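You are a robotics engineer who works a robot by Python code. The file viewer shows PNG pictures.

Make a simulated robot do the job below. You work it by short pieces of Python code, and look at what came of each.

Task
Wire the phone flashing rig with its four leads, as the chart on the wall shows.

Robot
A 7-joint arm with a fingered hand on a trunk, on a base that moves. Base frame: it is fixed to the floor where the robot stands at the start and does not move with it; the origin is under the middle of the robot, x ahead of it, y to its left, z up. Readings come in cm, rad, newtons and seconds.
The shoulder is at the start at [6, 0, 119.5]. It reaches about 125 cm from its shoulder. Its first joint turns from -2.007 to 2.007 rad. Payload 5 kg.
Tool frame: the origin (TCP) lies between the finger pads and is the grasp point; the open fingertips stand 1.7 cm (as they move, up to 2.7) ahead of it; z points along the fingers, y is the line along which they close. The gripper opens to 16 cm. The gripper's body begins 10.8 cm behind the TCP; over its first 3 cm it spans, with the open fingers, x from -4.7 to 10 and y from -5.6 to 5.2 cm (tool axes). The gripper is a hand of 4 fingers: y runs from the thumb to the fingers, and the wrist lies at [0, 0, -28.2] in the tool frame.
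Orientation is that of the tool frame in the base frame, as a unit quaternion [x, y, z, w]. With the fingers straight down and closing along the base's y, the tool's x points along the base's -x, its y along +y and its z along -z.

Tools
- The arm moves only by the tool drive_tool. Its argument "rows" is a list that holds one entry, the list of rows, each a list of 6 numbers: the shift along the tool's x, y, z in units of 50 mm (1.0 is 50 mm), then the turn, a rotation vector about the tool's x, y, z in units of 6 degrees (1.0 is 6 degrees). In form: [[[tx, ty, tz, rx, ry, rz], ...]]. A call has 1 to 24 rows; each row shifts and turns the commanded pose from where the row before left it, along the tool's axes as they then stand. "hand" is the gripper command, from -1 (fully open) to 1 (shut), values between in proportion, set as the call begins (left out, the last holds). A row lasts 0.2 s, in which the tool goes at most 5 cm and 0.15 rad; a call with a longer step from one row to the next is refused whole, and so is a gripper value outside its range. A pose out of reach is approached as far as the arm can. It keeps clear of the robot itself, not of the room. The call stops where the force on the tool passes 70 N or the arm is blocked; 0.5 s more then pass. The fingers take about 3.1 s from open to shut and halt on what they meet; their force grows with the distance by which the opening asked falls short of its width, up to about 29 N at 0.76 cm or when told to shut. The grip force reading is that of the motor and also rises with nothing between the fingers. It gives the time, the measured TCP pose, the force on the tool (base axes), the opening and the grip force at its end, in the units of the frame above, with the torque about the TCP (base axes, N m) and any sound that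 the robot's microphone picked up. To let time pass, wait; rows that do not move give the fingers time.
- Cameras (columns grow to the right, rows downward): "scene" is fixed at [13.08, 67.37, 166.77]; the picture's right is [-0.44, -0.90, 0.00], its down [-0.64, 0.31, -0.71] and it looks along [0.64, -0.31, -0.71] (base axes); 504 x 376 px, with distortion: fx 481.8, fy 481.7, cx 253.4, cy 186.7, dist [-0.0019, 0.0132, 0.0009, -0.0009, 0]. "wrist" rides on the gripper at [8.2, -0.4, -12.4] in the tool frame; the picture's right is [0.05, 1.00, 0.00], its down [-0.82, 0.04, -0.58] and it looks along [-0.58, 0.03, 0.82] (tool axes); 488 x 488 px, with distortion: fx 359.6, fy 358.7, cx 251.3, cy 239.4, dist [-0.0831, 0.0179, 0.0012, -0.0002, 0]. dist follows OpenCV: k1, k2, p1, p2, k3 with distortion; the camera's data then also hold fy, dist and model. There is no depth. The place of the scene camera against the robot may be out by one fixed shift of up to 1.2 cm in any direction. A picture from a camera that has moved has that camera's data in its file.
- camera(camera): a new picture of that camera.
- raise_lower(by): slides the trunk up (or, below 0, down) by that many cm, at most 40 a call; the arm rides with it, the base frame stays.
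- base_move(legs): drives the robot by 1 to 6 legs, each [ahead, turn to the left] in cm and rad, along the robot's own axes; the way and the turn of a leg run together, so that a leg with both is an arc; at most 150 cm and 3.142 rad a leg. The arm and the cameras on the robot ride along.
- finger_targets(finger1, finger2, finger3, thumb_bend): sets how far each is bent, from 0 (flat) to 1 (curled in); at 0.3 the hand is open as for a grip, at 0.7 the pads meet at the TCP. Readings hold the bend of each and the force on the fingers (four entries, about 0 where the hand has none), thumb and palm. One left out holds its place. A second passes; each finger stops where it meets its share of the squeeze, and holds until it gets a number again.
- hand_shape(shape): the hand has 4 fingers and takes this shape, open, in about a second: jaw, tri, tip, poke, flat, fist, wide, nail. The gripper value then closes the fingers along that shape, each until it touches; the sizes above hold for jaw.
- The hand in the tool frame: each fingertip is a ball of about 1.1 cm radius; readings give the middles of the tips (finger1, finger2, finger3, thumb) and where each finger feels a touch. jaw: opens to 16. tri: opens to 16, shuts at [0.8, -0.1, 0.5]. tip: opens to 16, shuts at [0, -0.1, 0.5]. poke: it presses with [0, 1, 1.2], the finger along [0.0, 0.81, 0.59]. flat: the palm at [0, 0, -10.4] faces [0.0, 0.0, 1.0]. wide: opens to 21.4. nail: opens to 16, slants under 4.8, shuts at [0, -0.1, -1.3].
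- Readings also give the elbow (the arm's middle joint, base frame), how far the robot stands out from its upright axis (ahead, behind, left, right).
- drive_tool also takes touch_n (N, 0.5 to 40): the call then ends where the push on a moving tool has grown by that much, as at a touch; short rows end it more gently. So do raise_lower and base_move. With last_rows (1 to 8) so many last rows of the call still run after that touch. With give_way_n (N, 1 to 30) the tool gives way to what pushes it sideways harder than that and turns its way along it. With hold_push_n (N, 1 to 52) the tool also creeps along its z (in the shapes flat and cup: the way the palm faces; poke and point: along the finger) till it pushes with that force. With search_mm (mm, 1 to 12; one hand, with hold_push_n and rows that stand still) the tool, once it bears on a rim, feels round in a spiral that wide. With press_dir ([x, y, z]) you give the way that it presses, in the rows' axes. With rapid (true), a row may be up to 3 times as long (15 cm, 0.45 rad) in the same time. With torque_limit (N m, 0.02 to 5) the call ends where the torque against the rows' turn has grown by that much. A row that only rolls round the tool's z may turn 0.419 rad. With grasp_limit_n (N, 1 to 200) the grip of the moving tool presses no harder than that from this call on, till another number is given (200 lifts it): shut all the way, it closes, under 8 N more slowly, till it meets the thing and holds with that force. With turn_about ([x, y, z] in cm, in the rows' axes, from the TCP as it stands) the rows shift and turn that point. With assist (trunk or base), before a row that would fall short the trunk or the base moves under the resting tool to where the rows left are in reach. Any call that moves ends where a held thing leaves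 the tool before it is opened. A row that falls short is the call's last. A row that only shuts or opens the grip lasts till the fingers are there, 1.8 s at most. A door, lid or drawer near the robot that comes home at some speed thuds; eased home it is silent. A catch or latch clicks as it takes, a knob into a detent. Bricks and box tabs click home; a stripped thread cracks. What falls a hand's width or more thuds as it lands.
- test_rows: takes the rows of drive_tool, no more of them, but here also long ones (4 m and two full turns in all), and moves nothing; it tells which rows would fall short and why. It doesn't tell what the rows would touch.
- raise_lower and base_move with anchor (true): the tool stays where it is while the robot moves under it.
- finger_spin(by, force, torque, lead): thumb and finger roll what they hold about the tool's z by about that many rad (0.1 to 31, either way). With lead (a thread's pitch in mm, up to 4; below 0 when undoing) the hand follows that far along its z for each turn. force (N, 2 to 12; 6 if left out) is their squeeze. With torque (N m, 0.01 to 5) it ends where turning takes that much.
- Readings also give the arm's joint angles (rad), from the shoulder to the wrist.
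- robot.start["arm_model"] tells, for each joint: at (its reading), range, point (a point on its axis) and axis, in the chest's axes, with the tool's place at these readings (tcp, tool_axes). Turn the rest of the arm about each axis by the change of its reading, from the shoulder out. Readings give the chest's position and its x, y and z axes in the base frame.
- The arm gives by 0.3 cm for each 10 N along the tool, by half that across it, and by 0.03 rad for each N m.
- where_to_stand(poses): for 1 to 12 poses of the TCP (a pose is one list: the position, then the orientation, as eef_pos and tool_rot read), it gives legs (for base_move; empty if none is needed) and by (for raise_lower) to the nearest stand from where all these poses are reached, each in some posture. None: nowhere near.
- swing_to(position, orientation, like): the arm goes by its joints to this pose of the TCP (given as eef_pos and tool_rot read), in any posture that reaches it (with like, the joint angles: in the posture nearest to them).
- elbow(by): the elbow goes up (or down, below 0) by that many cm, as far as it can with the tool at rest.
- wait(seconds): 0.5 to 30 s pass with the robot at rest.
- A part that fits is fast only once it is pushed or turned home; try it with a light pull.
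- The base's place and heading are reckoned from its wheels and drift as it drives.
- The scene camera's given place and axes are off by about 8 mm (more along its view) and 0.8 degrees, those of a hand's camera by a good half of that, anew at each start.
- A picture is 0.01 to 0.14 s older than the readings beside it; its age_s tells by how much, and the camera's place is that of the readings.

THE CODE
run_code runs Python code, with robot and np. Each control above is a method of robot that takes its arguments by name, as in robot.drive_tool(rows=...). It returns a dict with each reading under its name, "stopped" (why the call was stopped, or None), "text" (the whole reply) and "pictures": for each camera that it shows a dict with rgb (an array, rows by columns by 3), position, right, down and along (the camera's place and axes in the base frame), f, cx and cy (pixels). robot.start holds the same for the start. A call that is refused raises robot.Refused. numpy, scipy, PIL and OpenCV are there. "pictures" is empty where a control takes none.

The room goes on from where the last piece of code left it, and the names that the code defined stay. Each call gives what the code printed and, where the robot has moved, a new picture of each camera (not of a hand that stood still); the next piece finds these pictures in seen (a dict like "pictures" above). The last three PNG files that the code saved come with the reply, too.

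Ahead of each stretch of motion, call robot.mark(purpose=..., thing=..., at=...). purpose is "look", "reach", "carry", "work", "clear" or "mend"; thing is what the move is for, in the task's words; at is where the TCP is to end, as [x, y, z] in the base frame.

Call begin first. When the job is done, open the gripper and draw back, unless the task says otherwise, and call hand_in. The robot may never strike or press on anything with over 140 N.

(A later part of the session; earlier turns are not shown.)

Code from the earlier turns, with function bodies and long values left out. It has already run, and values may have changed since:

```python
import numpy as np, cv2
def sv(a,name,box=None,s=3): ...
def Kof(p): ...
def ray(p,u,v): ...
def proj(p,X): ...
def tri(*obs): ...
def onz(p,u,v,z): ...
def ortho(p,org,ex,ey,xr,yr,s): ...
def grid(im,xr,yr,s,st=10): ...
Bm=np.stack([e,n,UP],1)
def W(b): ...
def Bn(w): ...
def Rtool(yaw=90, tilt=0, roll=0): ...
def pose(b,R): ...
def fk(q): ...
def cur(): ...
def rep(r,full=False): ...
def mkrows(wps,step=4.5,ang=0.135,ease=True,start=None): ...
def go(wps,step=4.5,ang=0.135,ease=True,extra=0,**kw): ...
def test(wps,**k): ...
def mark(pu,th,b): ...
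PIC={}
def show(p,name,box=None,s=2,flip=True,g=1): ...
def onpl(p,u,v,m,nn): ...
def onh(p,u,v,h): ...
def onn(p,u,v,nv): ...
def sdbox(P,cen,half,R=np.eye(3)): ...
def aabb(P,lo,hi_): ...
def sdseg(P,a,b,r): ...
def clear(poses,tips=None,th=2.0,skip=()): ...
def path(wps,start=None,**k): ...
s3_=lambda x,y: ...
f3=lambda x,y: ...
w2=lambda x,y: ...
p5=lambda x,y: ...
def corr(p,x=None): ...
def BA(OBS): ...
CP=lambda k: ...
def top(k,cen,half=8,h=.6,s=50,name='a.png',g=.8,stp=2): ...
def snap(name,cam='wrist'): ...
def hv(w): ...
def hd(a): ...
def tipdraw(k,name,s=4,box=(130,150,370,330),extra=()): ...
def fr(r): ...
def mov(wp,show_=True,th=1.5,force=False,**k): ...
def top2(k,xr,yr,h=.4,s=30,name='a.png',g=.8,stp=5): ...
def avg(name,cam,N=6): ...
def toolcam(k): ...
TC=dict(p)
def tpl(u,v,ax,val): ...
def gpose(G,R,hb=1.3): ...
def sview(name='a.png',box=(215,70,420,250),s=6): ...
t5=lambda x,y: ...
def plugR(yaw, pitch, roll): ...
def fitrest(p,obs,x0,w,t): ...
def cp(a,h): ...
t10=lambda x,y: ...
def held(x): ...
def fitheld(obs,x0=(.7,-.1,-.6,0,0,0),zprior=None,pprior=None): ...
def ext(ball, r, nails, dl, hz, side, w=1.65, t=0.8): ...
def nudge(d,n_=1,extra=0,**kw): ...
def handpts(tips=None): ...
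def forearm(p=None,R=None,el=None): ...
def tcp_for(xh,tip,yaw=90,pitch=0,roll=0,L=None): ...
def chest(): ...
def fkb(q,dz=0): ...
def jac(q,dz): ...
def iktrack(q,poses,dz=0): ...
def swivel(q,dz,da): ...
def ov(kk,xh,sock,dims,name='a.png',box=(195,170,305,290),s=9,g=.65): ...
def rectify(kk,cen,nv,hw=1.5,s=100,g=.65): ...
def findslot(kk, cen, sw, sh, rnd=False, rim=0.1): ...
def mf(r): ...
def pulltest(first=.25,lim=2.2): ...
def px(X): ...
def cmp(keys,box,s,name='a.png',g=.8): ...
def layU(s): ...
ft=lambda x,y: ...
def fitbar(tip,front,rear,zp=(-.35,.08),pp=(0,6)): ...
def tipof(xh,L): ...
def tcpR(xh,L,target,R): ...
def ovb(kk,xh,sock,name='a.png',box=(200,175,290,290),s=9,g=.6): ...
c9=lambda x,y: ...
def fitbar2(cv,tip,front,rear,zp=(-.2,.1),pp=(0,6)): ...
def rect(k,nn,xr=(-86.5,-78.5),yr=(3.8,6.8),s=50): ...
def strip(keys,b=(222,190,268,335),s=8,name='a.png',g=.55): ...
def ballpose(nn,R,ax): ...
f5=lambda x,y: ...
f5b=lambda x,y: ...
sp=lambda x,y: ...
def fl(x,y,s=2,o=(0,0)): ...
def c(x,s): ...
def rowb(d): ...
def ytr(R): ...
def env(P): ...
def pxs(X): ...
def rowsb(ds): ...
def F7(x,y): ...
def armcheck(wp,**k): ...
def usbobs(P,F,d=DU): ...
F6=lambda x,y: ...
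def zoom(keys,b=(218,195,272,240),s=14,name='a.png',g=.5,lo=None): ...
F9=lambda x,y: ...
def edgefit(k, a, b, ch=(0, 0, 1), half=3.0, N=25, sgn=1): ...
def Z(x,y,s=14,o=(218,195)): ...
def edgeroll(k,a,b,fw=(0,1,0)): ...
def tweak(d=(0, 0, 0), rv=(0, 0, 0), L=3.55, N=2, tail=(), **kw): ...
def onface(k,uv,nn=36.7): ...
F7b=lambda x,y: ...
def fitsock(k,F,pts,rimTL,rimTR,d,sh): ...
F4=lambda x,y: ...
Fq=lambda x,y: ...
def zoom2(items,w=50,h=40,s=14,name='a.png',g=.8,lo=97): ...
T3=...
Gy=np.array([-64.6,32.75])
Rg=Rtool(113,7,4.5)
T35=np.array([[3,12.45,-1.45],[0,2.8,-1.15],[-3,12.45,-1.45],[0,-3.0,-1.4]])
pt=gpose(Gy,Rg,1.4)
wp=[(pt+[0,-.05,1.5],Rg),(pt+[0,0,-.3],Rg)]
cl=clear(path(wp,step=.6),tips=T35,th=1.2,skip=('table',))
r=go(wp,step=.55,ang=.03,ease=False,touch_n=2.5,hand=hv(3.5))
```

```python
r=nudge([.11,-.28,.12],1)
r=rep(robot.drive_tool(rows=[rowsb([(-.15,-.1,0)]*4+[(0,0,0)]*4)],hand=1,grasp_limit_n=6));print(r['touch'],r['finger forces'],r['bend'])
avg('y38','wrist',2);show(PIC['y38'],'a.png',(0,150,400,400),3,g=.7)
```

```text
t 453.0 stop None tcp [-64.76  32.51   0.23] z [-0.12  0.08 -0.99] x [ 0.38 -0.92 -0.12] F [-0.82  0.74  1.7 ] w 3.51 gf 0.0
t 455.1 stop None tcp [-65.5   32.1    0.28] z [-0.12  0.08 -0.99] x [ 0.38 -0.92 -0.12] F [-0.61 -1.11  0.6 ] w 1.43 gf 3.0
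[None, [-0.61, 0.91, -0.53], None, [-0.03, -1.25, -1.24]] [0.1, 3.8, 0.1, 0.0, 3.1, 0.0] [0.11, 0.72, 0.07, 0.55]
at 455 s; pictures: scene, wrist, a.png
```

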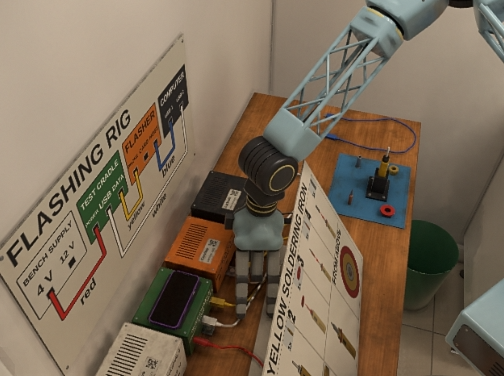

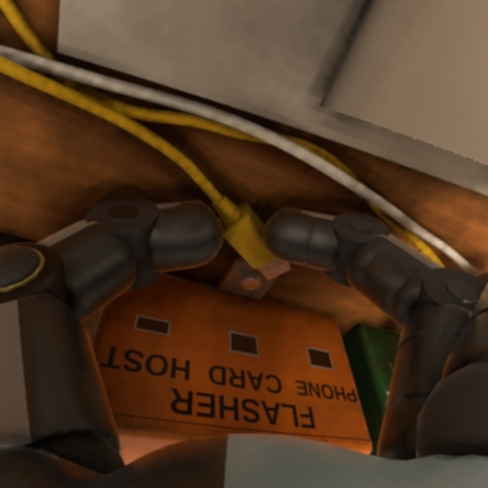

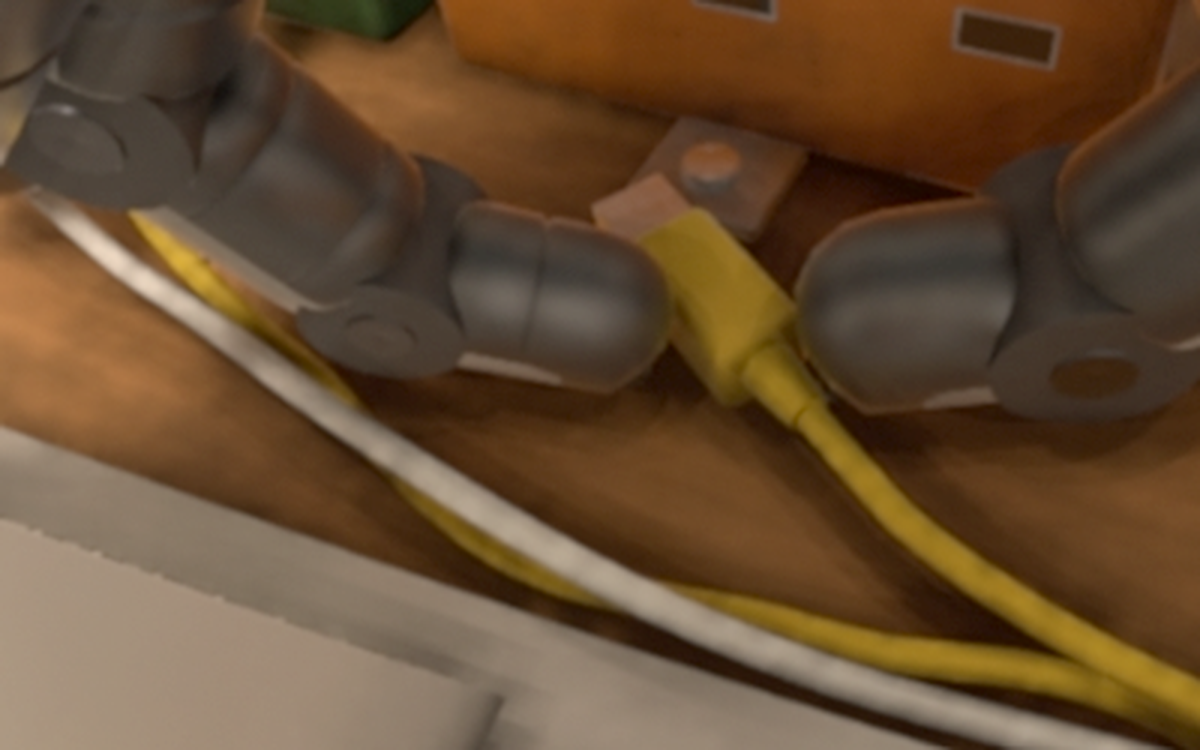

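```python
p,R=cur();mark('mend','yellow lead',(-44.5,33.2,.6))
wp=[(p+[.2,0,1.3],R),((-61,32.6,2.6),Rtool(103,1,4)),((-53,32.8,2.8),Rtool(96,0,3)),((-44.8,33,2.2),Rtool(97,5,3))]
print(clear(path(wp,step=2.5),th=1.2,skip=('table',)))
r=go(wp,step=2.5);print(r['touch'],r['finger forces'],r['bend'])
avg('y39','wrist',2);show(PIC['y39'],'a.png',None,2,g=.7)
```

```text
{'board': (0.74, 'wrist', 0), 'computer': (0.64, 'f3', 21), 'pDATA': (0.61, 'f3', 5), 'flasher': (0.73, 'f3', 18)}
t 456.2 stop stopped in row 4: the held thing left the tool; the commanded pose is now the measured one tcp [-63.51  32.39   2.04] z [-0.1   0.05 -0.99] x [ 0.31 -0.95 -0.08] F [ 0.21 -0.08 -1.5 ] w 0.11 gf 0.0
Traceback (most recent call last):
  File "code239", line 4, in <module>
    r=go(wp,step=2.5);print(r['touch'],r['finger forces'],r['bend'])
                            ~^^^^^^^^^
KeyError: 'touch'
at 456 s; pictures: scene, wrist
```

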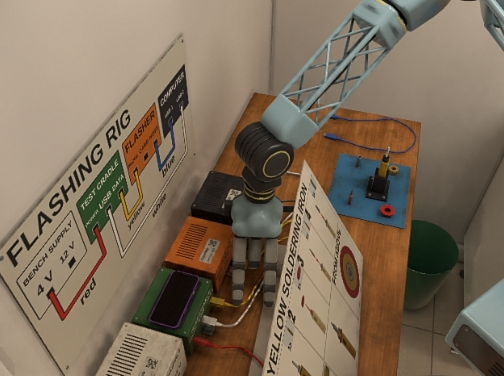

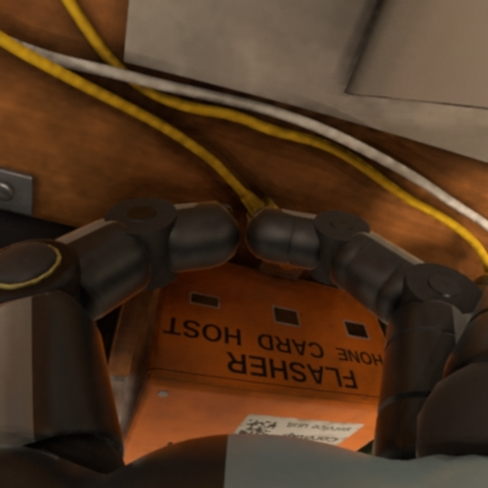

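```python
r=rep(robot.drive_tool(rows=[[[0.]*6]],hand=hv(3.3)))
avg('y40','wrist',3);show(PIC['y40'],'a.png',(0,150,400,400),3,g=.7);top('y40',(-64.5,32.5),4,1.15,100,'b.png',stp=1)
```

```text
t 457.4 stop None tcp [-63.6   32.29   2.13] z [-0.1   0.05 -0.99] x [ 0.31 -0.95 -0.08] F [ 0.37  0.48 -0.3 ] w 3.17 gf 0.1
at 457 s; pictures: scene, wrist, a.png, b.png
```

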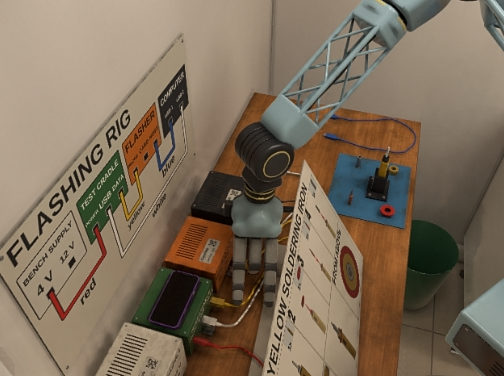

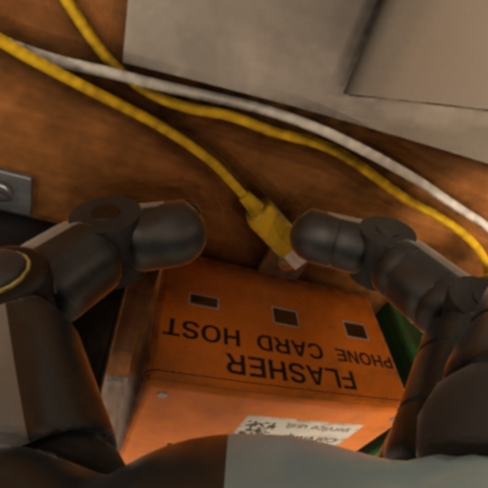

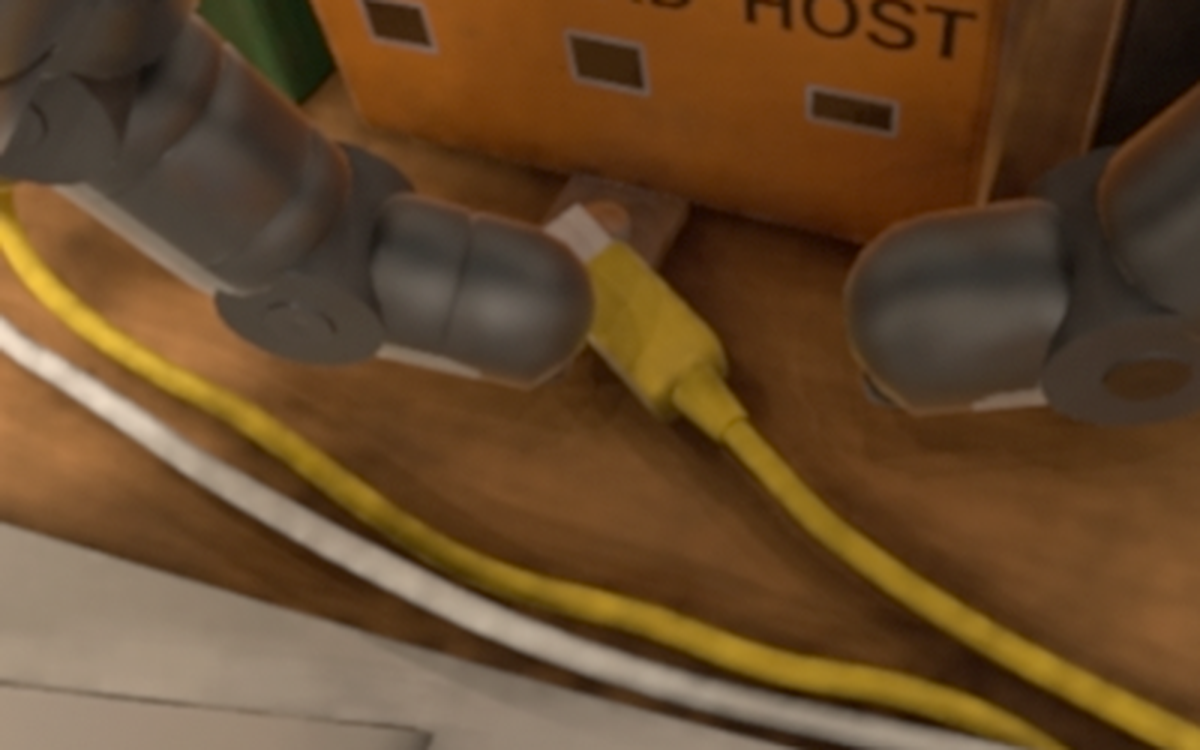

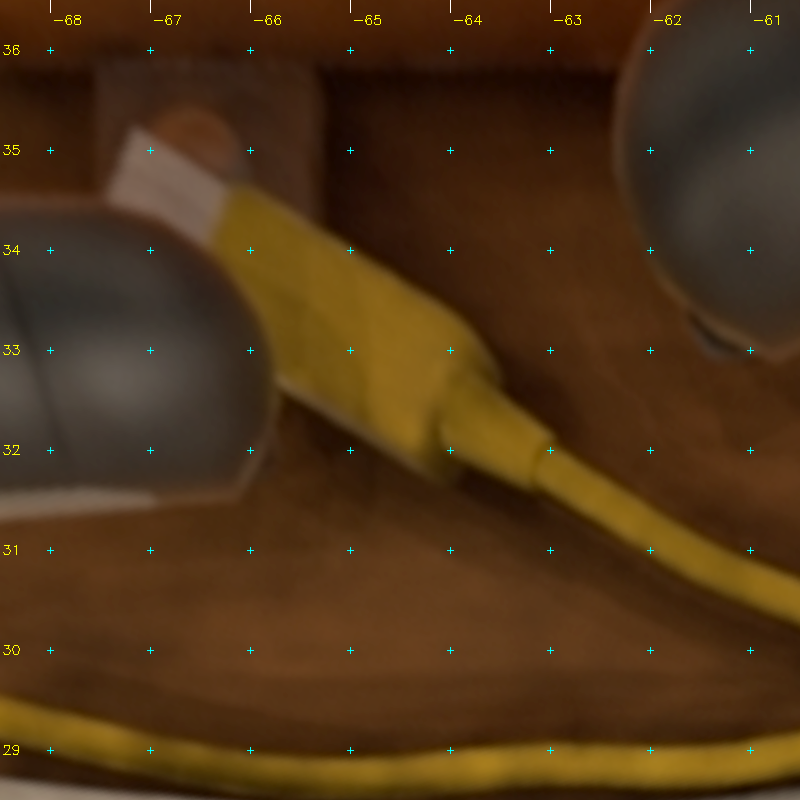

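```python
avg('y41','wrist',10);zoom2([('y41',(172,205))],w=85,h=95,s=11,g=.9,lo=99.5)
```

```text
at 457 s; pictures: a.png
```

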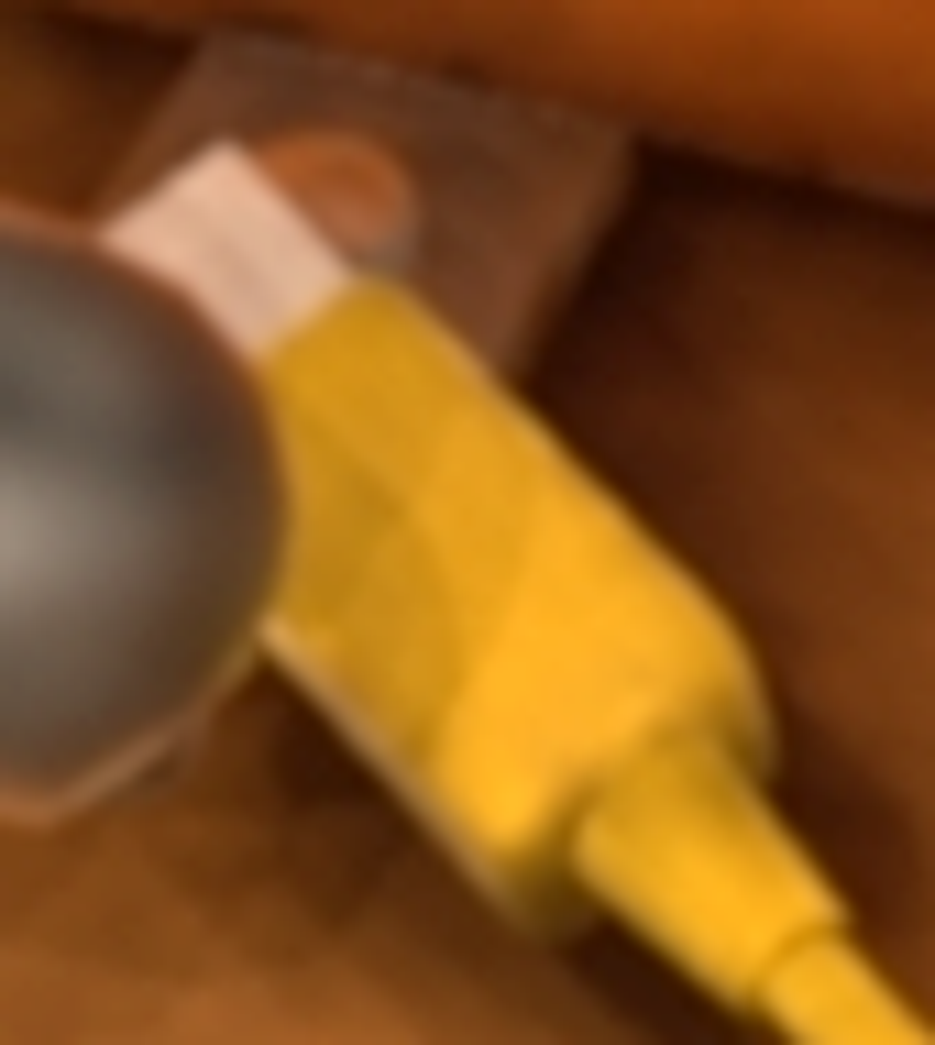

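```python
Rg=Rtool(113,7,3.5);T44=np.array([[3,12.45,-1.45],[0,3.25,-1.15],[-3,12.45,-1.45],[0,-3.45,-1.4]])
th_=np.array([-62.5,33.95,1.28]);pt=th_-(Bm.T@Rg)@T44[3];print(pt)
wp=[(pt+[.3,-.1,1.9],Rg),(pt+[0,0,.9],Rg),(pt+[0,0,-.3],Rg)]
cl=clear(path(wp,step=.8),tips=T44,th=1.2,skip=('table',));print(cl)
mark('mend','yellow lead',pt)
r=go(wp[:1],step=1.5,ang=.06,ease=False,hand=hv(4.4))
r=go(wp[1:],step=.55,ease=False,touch_n=2.5);print(r['finger forces'],r.get('touch'),r['fingertips'])
avg('y42','wrist',2);show(PIC['y42'],'a.png',(0,150,400,400),3,g=.7)
```

```text
[-65.81  32.73   0.1 ]
{'computer': (0.15, 'th', 21), 'pDATA': (0.47, 'f3', 21), 'flasher': (0.64, 'th', 21), 'board': (1.06, 'wrist', 21)}
t 458.3 stop None tcp [-65.55  32.63   1.81] z [-0.11  0.09 -0.99] x [ 0.39 -0.91 -0.12] F [-0.63  0.24  0.2 ] w 4.09 gf 0.1
t 459.9 stop stopped in row 4: the force on the tool changed by as much as was asked; the commanded pose now lies on the row's line, as far along as the tool got tcp [-65.78  32.81   0.11] z [-0.11  0.09 -0.99] x [ 0.38 -0.92 -0.13] F [ 0.42 -0.16  0.1 ] w 4.18 gf 0.0
[0.1, 0.0, 0.0, 0.1, 0.1, 0.0] None [[2.92, 12.46, -1.47], [0.0, 3.21, -1.06], [-2.98, 12.17, -1.28], [-0.02, -3.53, -1.35]]
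at 460 s; pictures: scene, wrist, a.png
```

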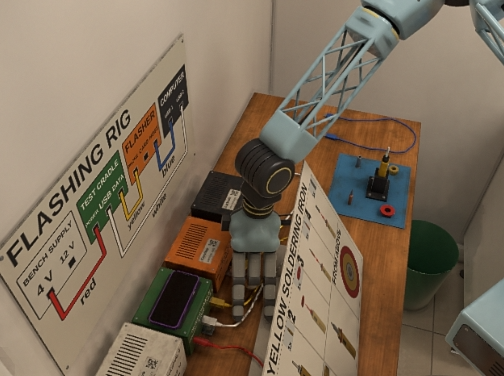

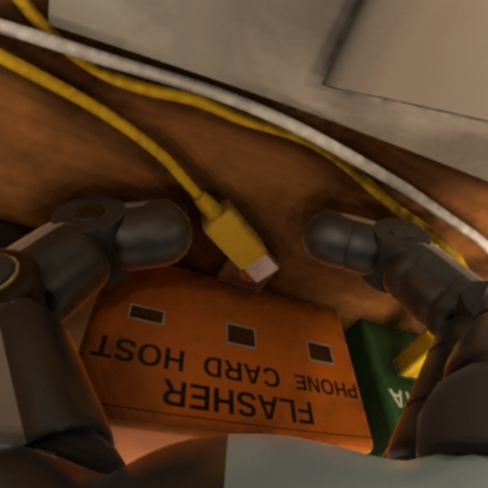

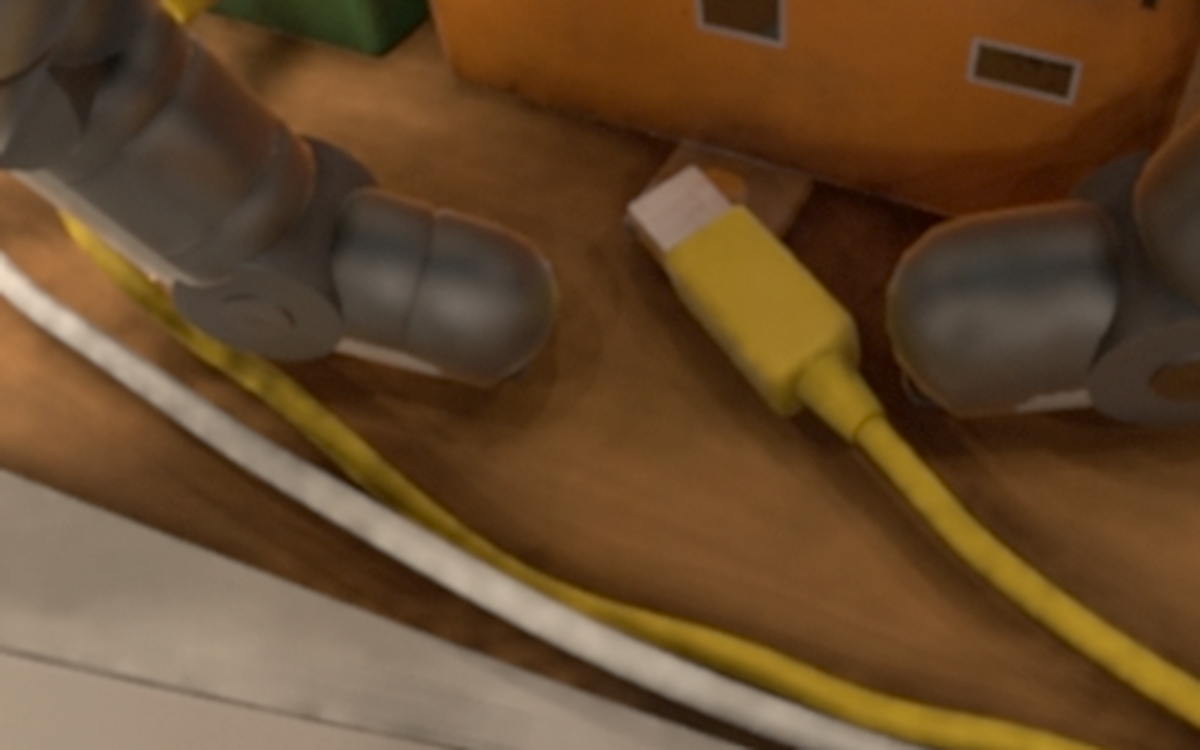

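```python
r=rep(robot.drive_tool(rows=[rowsb([(0,-.2,.04),(-.03,-.25,0),(-.05,-.25,0),(-.05,-.2,0)])],hand=hv(2.8)));print(r['finger forces'],r.get('touch'),r['fingertips'])
avg('y43','wrist',2);show(PIC['y43'],'a.png',(0,150,400,400),3,g=.7);top('y43',(-65.5,32.5),4,1.15,100,'b.png',stp=1)
```

```text
t 461.4 stop None tcp [-66.04  31.92   0.28] z [-0.11  0.09 -0.99] x [ 0.38 -0.92 -0.12] F [0.31 0.7  0.4 ] w 2.84 gf 0.1
[0.0, 0.0, 0.1, 0.0, 0.0, 0.0] None [[2.92, 12.46, -1.47], [0.01, 2.41, -1.26], [-3.04, 12.05, -1.07], [-0.01, -2.77, -1.37]]
at 462 s; pictures: scene, wrist, a.png, b.png
```

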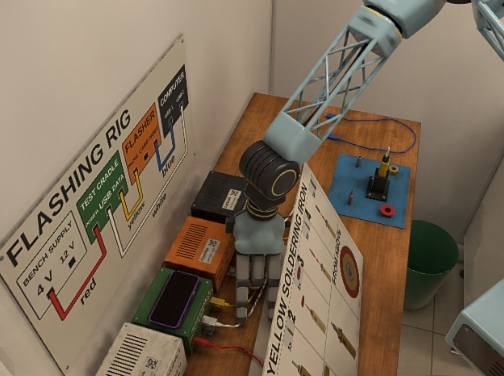

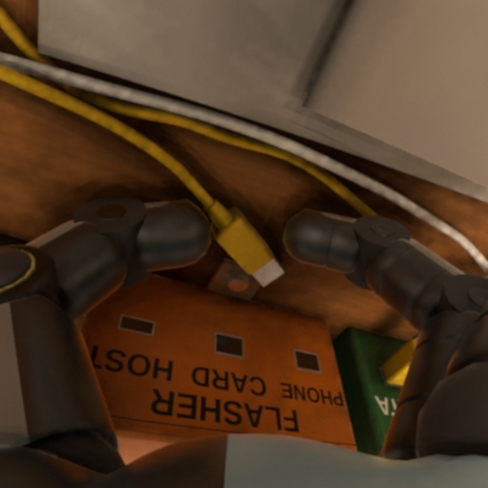

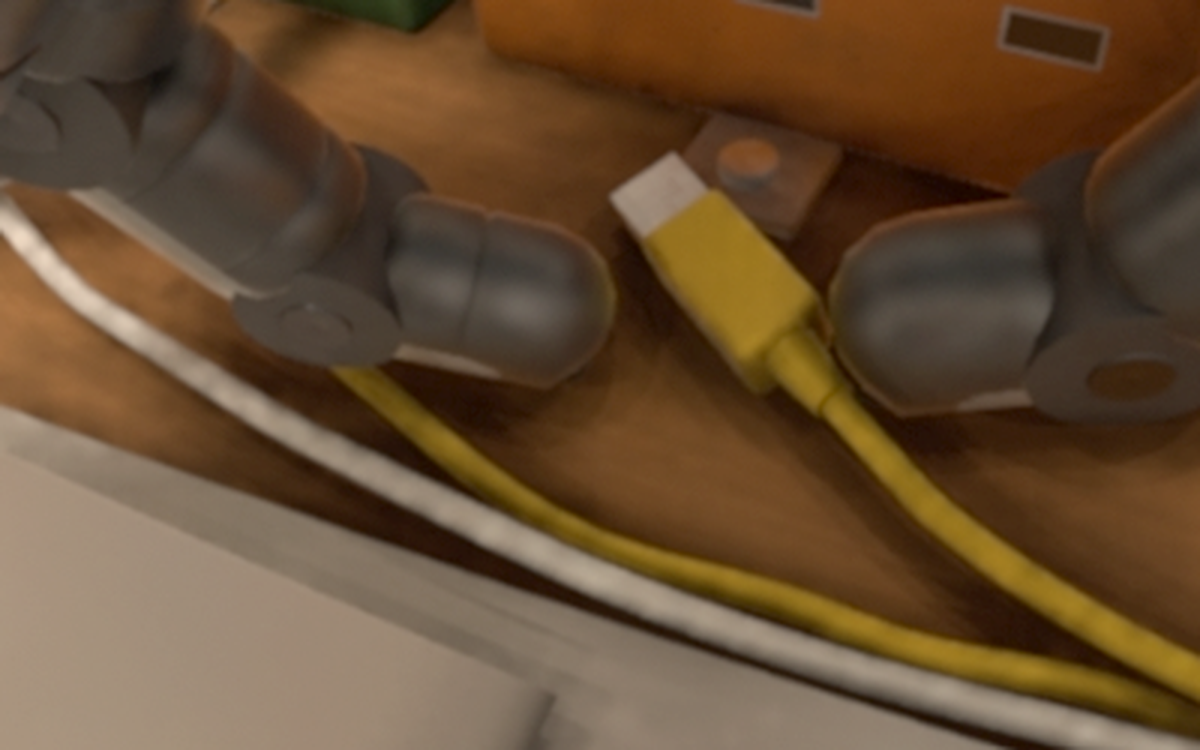

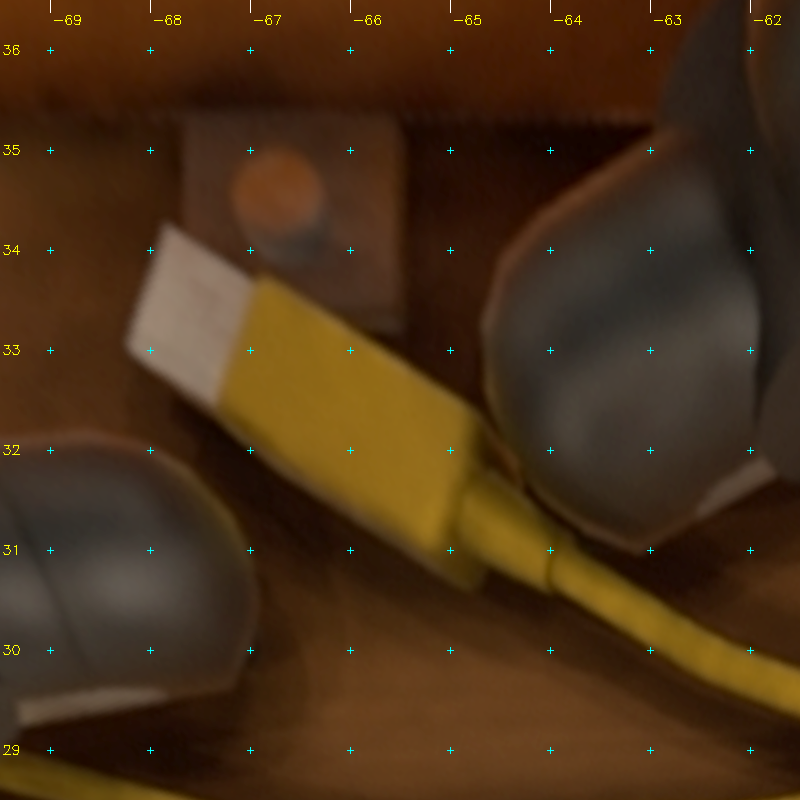

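```python
Gy=np.array([-65.75,32.3]);Rg=Rtool(119,7,4.3);p,R=cur();pt=gpose(Gy,Rg,1.3);pt[2]=p[2]+.03
print(pt,clear(path([(pt,Rg)],step=.4,ang=.04),th=1.2,skip=('table',)))
r=go([(pt,Rg)],step=.4,ang=.04,ease=False,touch_n=2.5);print(r['finger forces'])
avg('y44','wrist',2);tipdraw('y44','a.png')
```

```text
[-66.04  32.32   0.31] {'board': (0.49, 'wrist', 0), 'computer': (-0.06, 'th', 12), 'pDATA': (1.1, 'f3', 0), 'flasher': (0.26, 'th', 12)}
t 462.7 stop None tcp [-65.85  32.09   0.18] z [-0.12  0.07 -0.99] x [ 0.47 -0.87 -0.12] F [-0.47 -1.11  0.8 ] w 2.82 gf 0.1
[0.0, 0.1, 0.1, 0.0, 1.2, 0.0]
at 463 s; pictures: scene, wrist, a.png
```

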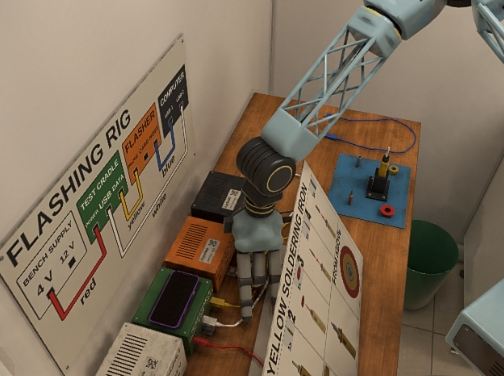

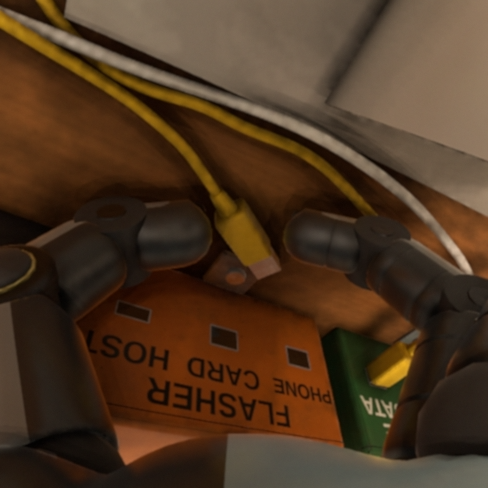

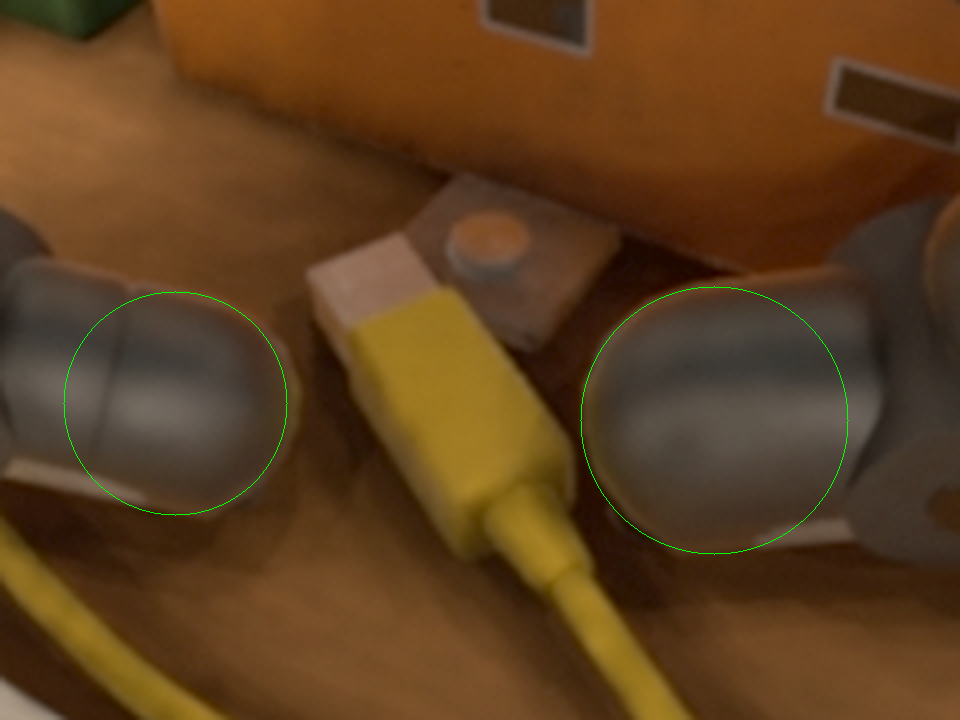

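```python
r=rep(robot.drive_tool(rows=[rowsb([(-.17,.2,0),(-.15,-.03,0),(-.15,-.08,0),(-.1,-.05,0)]+[(0,0,0)]*4)],hand=1,grasp_limit_n=7));print(r.get('touch'),r['finger forces'],r['bend'])
avg('y45','wrist',2);strip(['y44','y45'],(180,190,300,335),6)
```

```text
t 464.7 stop None tcp [-66.59  32.2    0.43] z [-0.13  0.07 -0.99] x [ 0.48 -0.87 -0.12] F [-1.77 -1.91  2.7 ] w 1.12 gf 7.0
[[3.07, 10.87, 0.46], [-0.18, 0.59, -0.73], None, [0.39, -1.04, -0.95]] [2.8, 4.8, 0.0, 0.0, 4.0, 0.0] [0.14, 0.73, 0.17, 0.57]
at 465 s; pictures: scene, wrist, a.png
```

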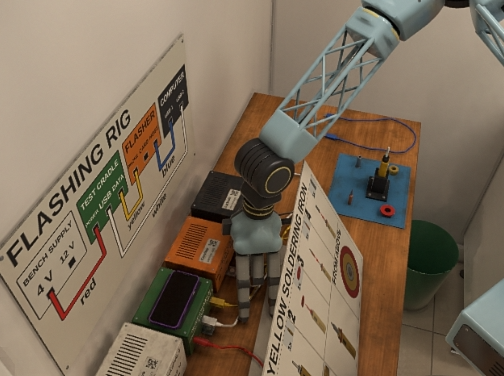

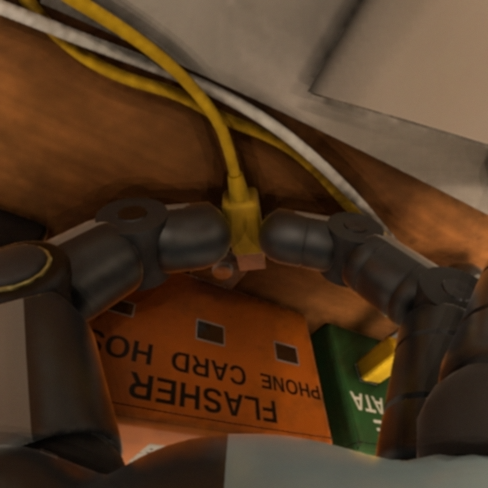

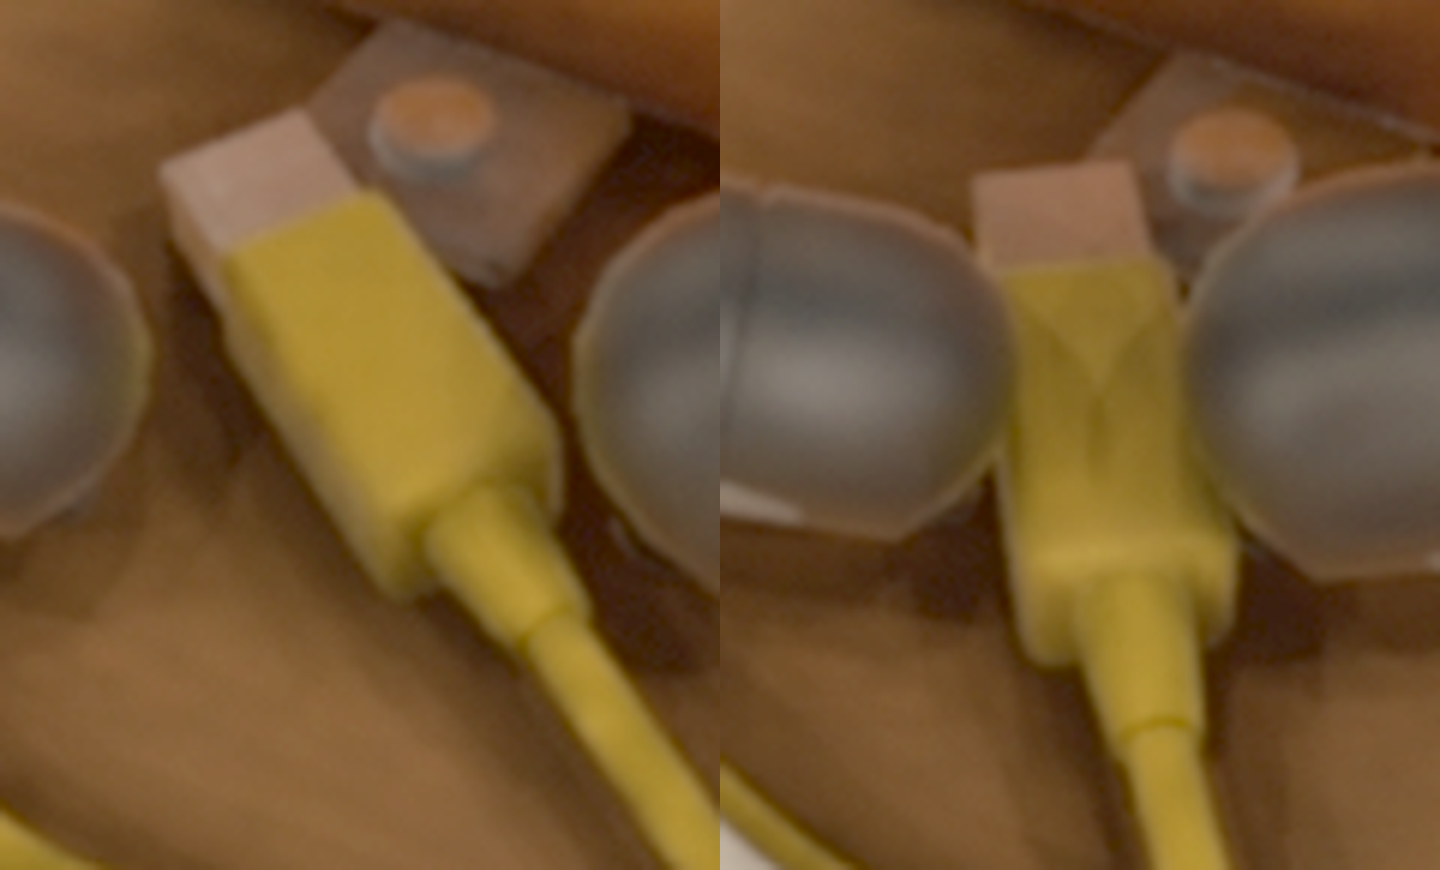

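```python
p,R=cur();mark('mend','yellow lead',(-43.5,33.5,.6))
wp=[(p+[.3,-.05,1.5],R),((-63.5,32.3,3.0),Rtool(116,3,5)),((-59.5,32.6,3.3),Rtool(101,0,4)),((-52,32.7,3.2),Rtool(98,1,4)),((-43.5,33.2,2.6),Rtool(103,7,3))]
cl=clear(path(wp,step=2.5),tips=np.array([[3,10.2,.1],[0,1.4,-1.15],[-3,10.2,.1],[0,-1.8,-1.4]]),th=1.2,skip=('table',));print(cl)
if min(v[0] for v in cl.values())>.35:
    r=go(wp,step=2.5,grasp_limit_n=10);print(r.get('touch'),r['finger forces'],r['bend'])
    avg('y46','wrist',2);show(PIC['y46'],'a.png',None,2,g=.7)
```

```text
{'flasher': (0.25, 'th', 0), 'computer': (0.21, 'th', 6), 'pDATA': (1.19, 'f3', 0)}
at 465 s; pictures: none, as the robot has not moved
```

```python
wp=[(p+[.3,-.2,1.5],Rtool(118,6,4.5)),((-63.5,32.1,3.1),Rtool(113,3,5)),((-59.5,32.6,3.3),Rtool(101,0,4)),((-52,32.7,3.2),Rtool(98,1,4)),((-43.5,33.2,2.6),Rtool(103,7,3))]
cl=clear(path(wp,step=2.5)[1:],tips=np.array([[3,10.2,.1],[0,1.4,-1.15],[-3,10.2,.1],[0,-1.8,-1.4]]),th=1.2,skip=('table',));print(cl)
if min(v[0] for v in cl.values())>.24:
    r=go(wp,step=2.5,grasp_limit_n=10);print(r.get('touch'),r['finger forces'],r['bend'])
    avg('y46','wrist',2);show(PIC['y46'],'a.png',None,2,g=.7)
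```

```text
{'flasher': (0.33, 'th', 0), 'computer': (0.47, 'th', 0), 'pDATA': (1.19, 'f3', 0)}
t 467.5 stop None tcp [-43.26  33.1    2.49] z [-0.07  0.11 -0.99] x [ 0.21 -0.97 -0.13] F [-0.21 -0.06 -0.3 ] w 0.52 gf 10.4
[None, [0.11, 0.48, -0.21], None, [0.03, -0.85, -0.12]] [0.1, 8.3, 0.0, 0.0, 8.3, 0.0] [0.27, 0.74, 0.26, 0.59]
at 467 s; pictures: scene, wrist, a.png
```

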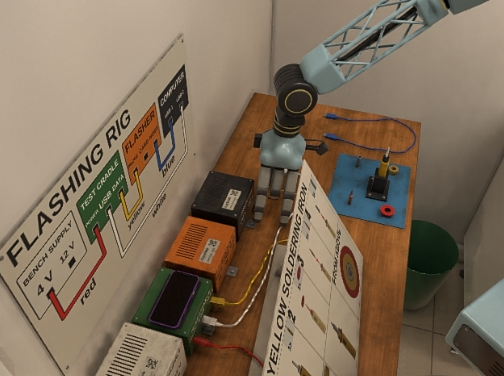

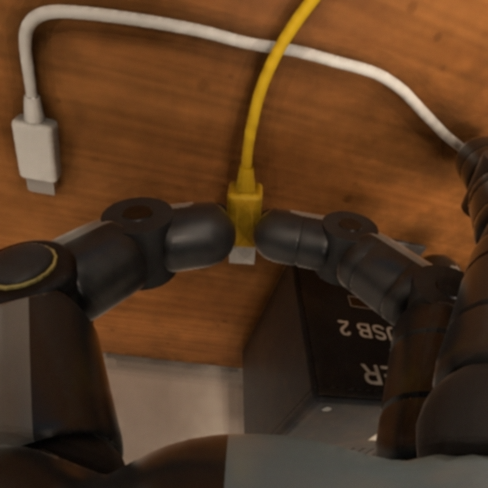

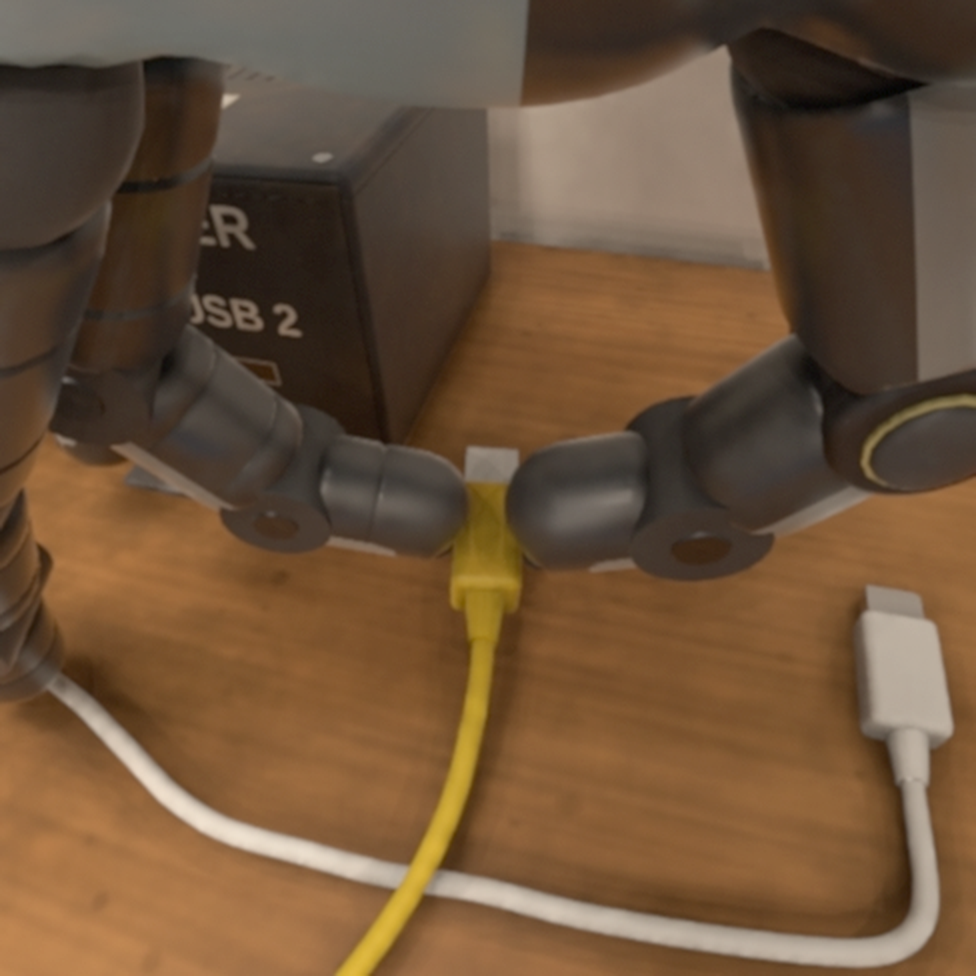

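```python
Rg=Rtool(98,8,7)
r=go([((-43.2,33.1,1.5),Rg),((-43.2,33.1,.75),Rg)],step=.5,ang=.05,ease=False,touch_n=2);print(r['finger forces'])
r=rep(robot.drive_tool(rows=[[[0.]*6]],hand=hv(2.4)))
avg('y47','wrist',3);tipdraw('y47','a.png');top('y47',(-43.3,33),3.5,1.15,120,'b.png',stp=1)
```

```text
t 469.1 stop stopped in row 4: the force on the tool changed by as much as was asked; the commanded pose now lies on the row's line, as far along as the tool got tcp [-43.31  33.12   1.06] z [-0.14  0.11 -0.98] x [ 0.12 -0.98 -0.13] F [-0.06  0.21  0.9 ] w 0.52 gf 9.8
[0.0, 8.3, 0.1, 0.0, 8.6, 0.0]
t 470.3 stop None tcp [-43.31  33.12   1.03] z [-0.14  0.12 -0.98] x [ 0.12 -0.98 -0.13] F [-0.45 -0.69 -1.1 ] w 2.48 gf 0.1
at 470 s; pictures: scene, wrist, a.png, b.png
```

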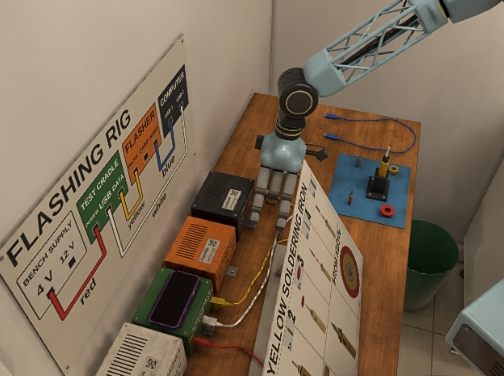

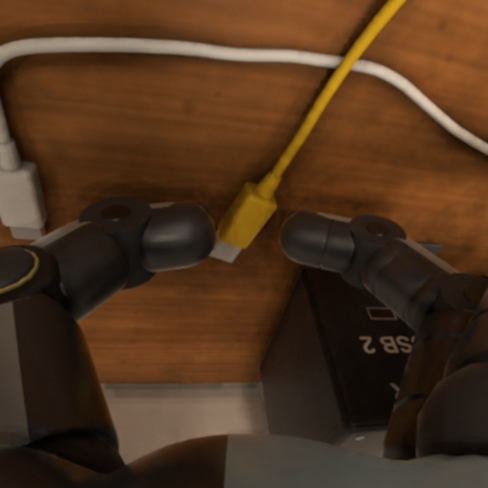

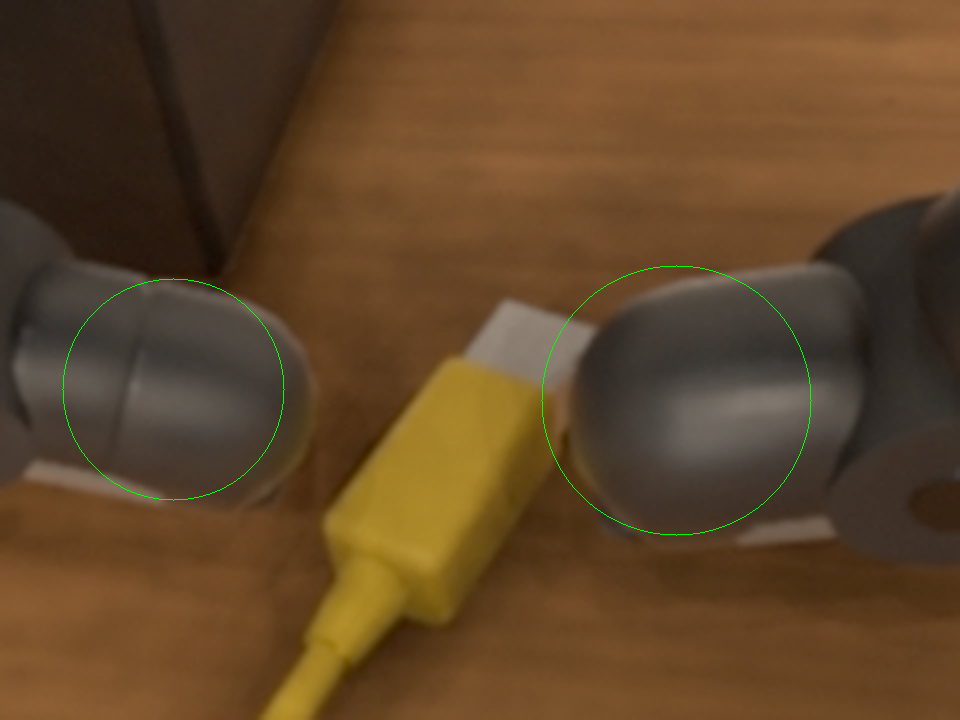

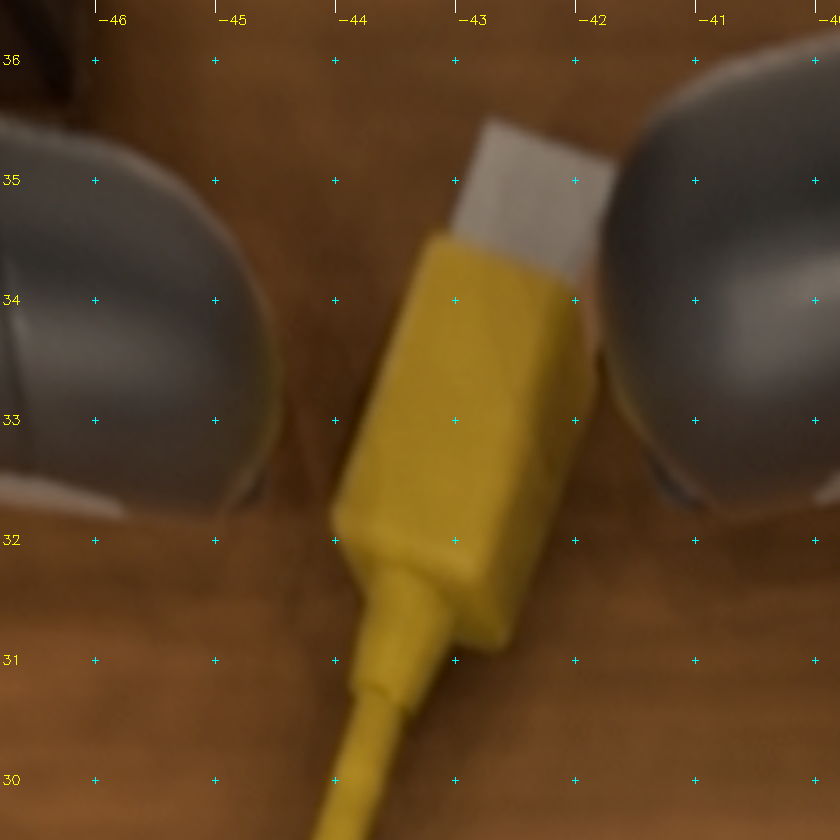

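```python
def CT(k):
    # camera from the TCP reading and my fixed hand-eye model
    p,R=PIC[k]['tcp'];q=dict(TC);q['position']=W(p)+R@np.array(TC['position'])
    for a in('right','down','along'): q[a]=R@np.array(TC[a])
    q['rgb']=PIC[k]['rgb'];return q
F4t=lambda x,y: fl(x,y,4,(130,150))
q_=CT('y47');rr=(onh(q_,*F4t(325,525),1.12)+onh(q_,*F4t(445,562),1.12))/2;ff=(onh(q_,*F4t(445,355),1.15)+onh(q_,*F4t(550,385),1.15))/2
print(rr,ff,np.degrees(np.arctan2(*(ff-rr)[1::-1])),np.linalg.norm(ff-rr),onh(CP('y47'),*F4t(385,543),1.12))
Gy=(ff+(rr-ff)/np.linalg.norm(rr-ff)*(2.65-.72))[:2];Rg=Rtool(92,9,3);pt=gpose(Gy,Rg,1.6);print(Gy,pt)
print(clear(path([(pt,Rg)],step=.5,ang=.04),th=1.2))
mark('reach','yellow lead',pt)
r=go([(pt+[0,0,.45],Rg),(pt,Rg)],step=.5,ang=.05,ease=False,touch_n=2.5);print(r['finger forces'])
avg('y48','wrist',2);tipdraw('y48','a.png')
```

```text
[-43.59  32.02   1.12] [-42.85  34.45   1.15] 73.08846651177836 2.532982173607152 [-43.37  31.98   1.12]
[-43.41  32.6 ] [-43.64  32.8    0.33]
{'table': (0.34, 'th', 15), 'computer': (0.51, 'f3', 15)}
t 471.6 stop None tcp [-43.64  32.81   0.42] z [-0.06  0.16 -0.99] x [ 0.02 -0.99 -0.16] F [ 0.63 -0.24  1.3 ] w 2.47 gf 0.0
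[0.0, 0.1, 0.0, 0.2, 0.0, 0.0]
at 472 s; pictures: scene, wrist, a.png
```

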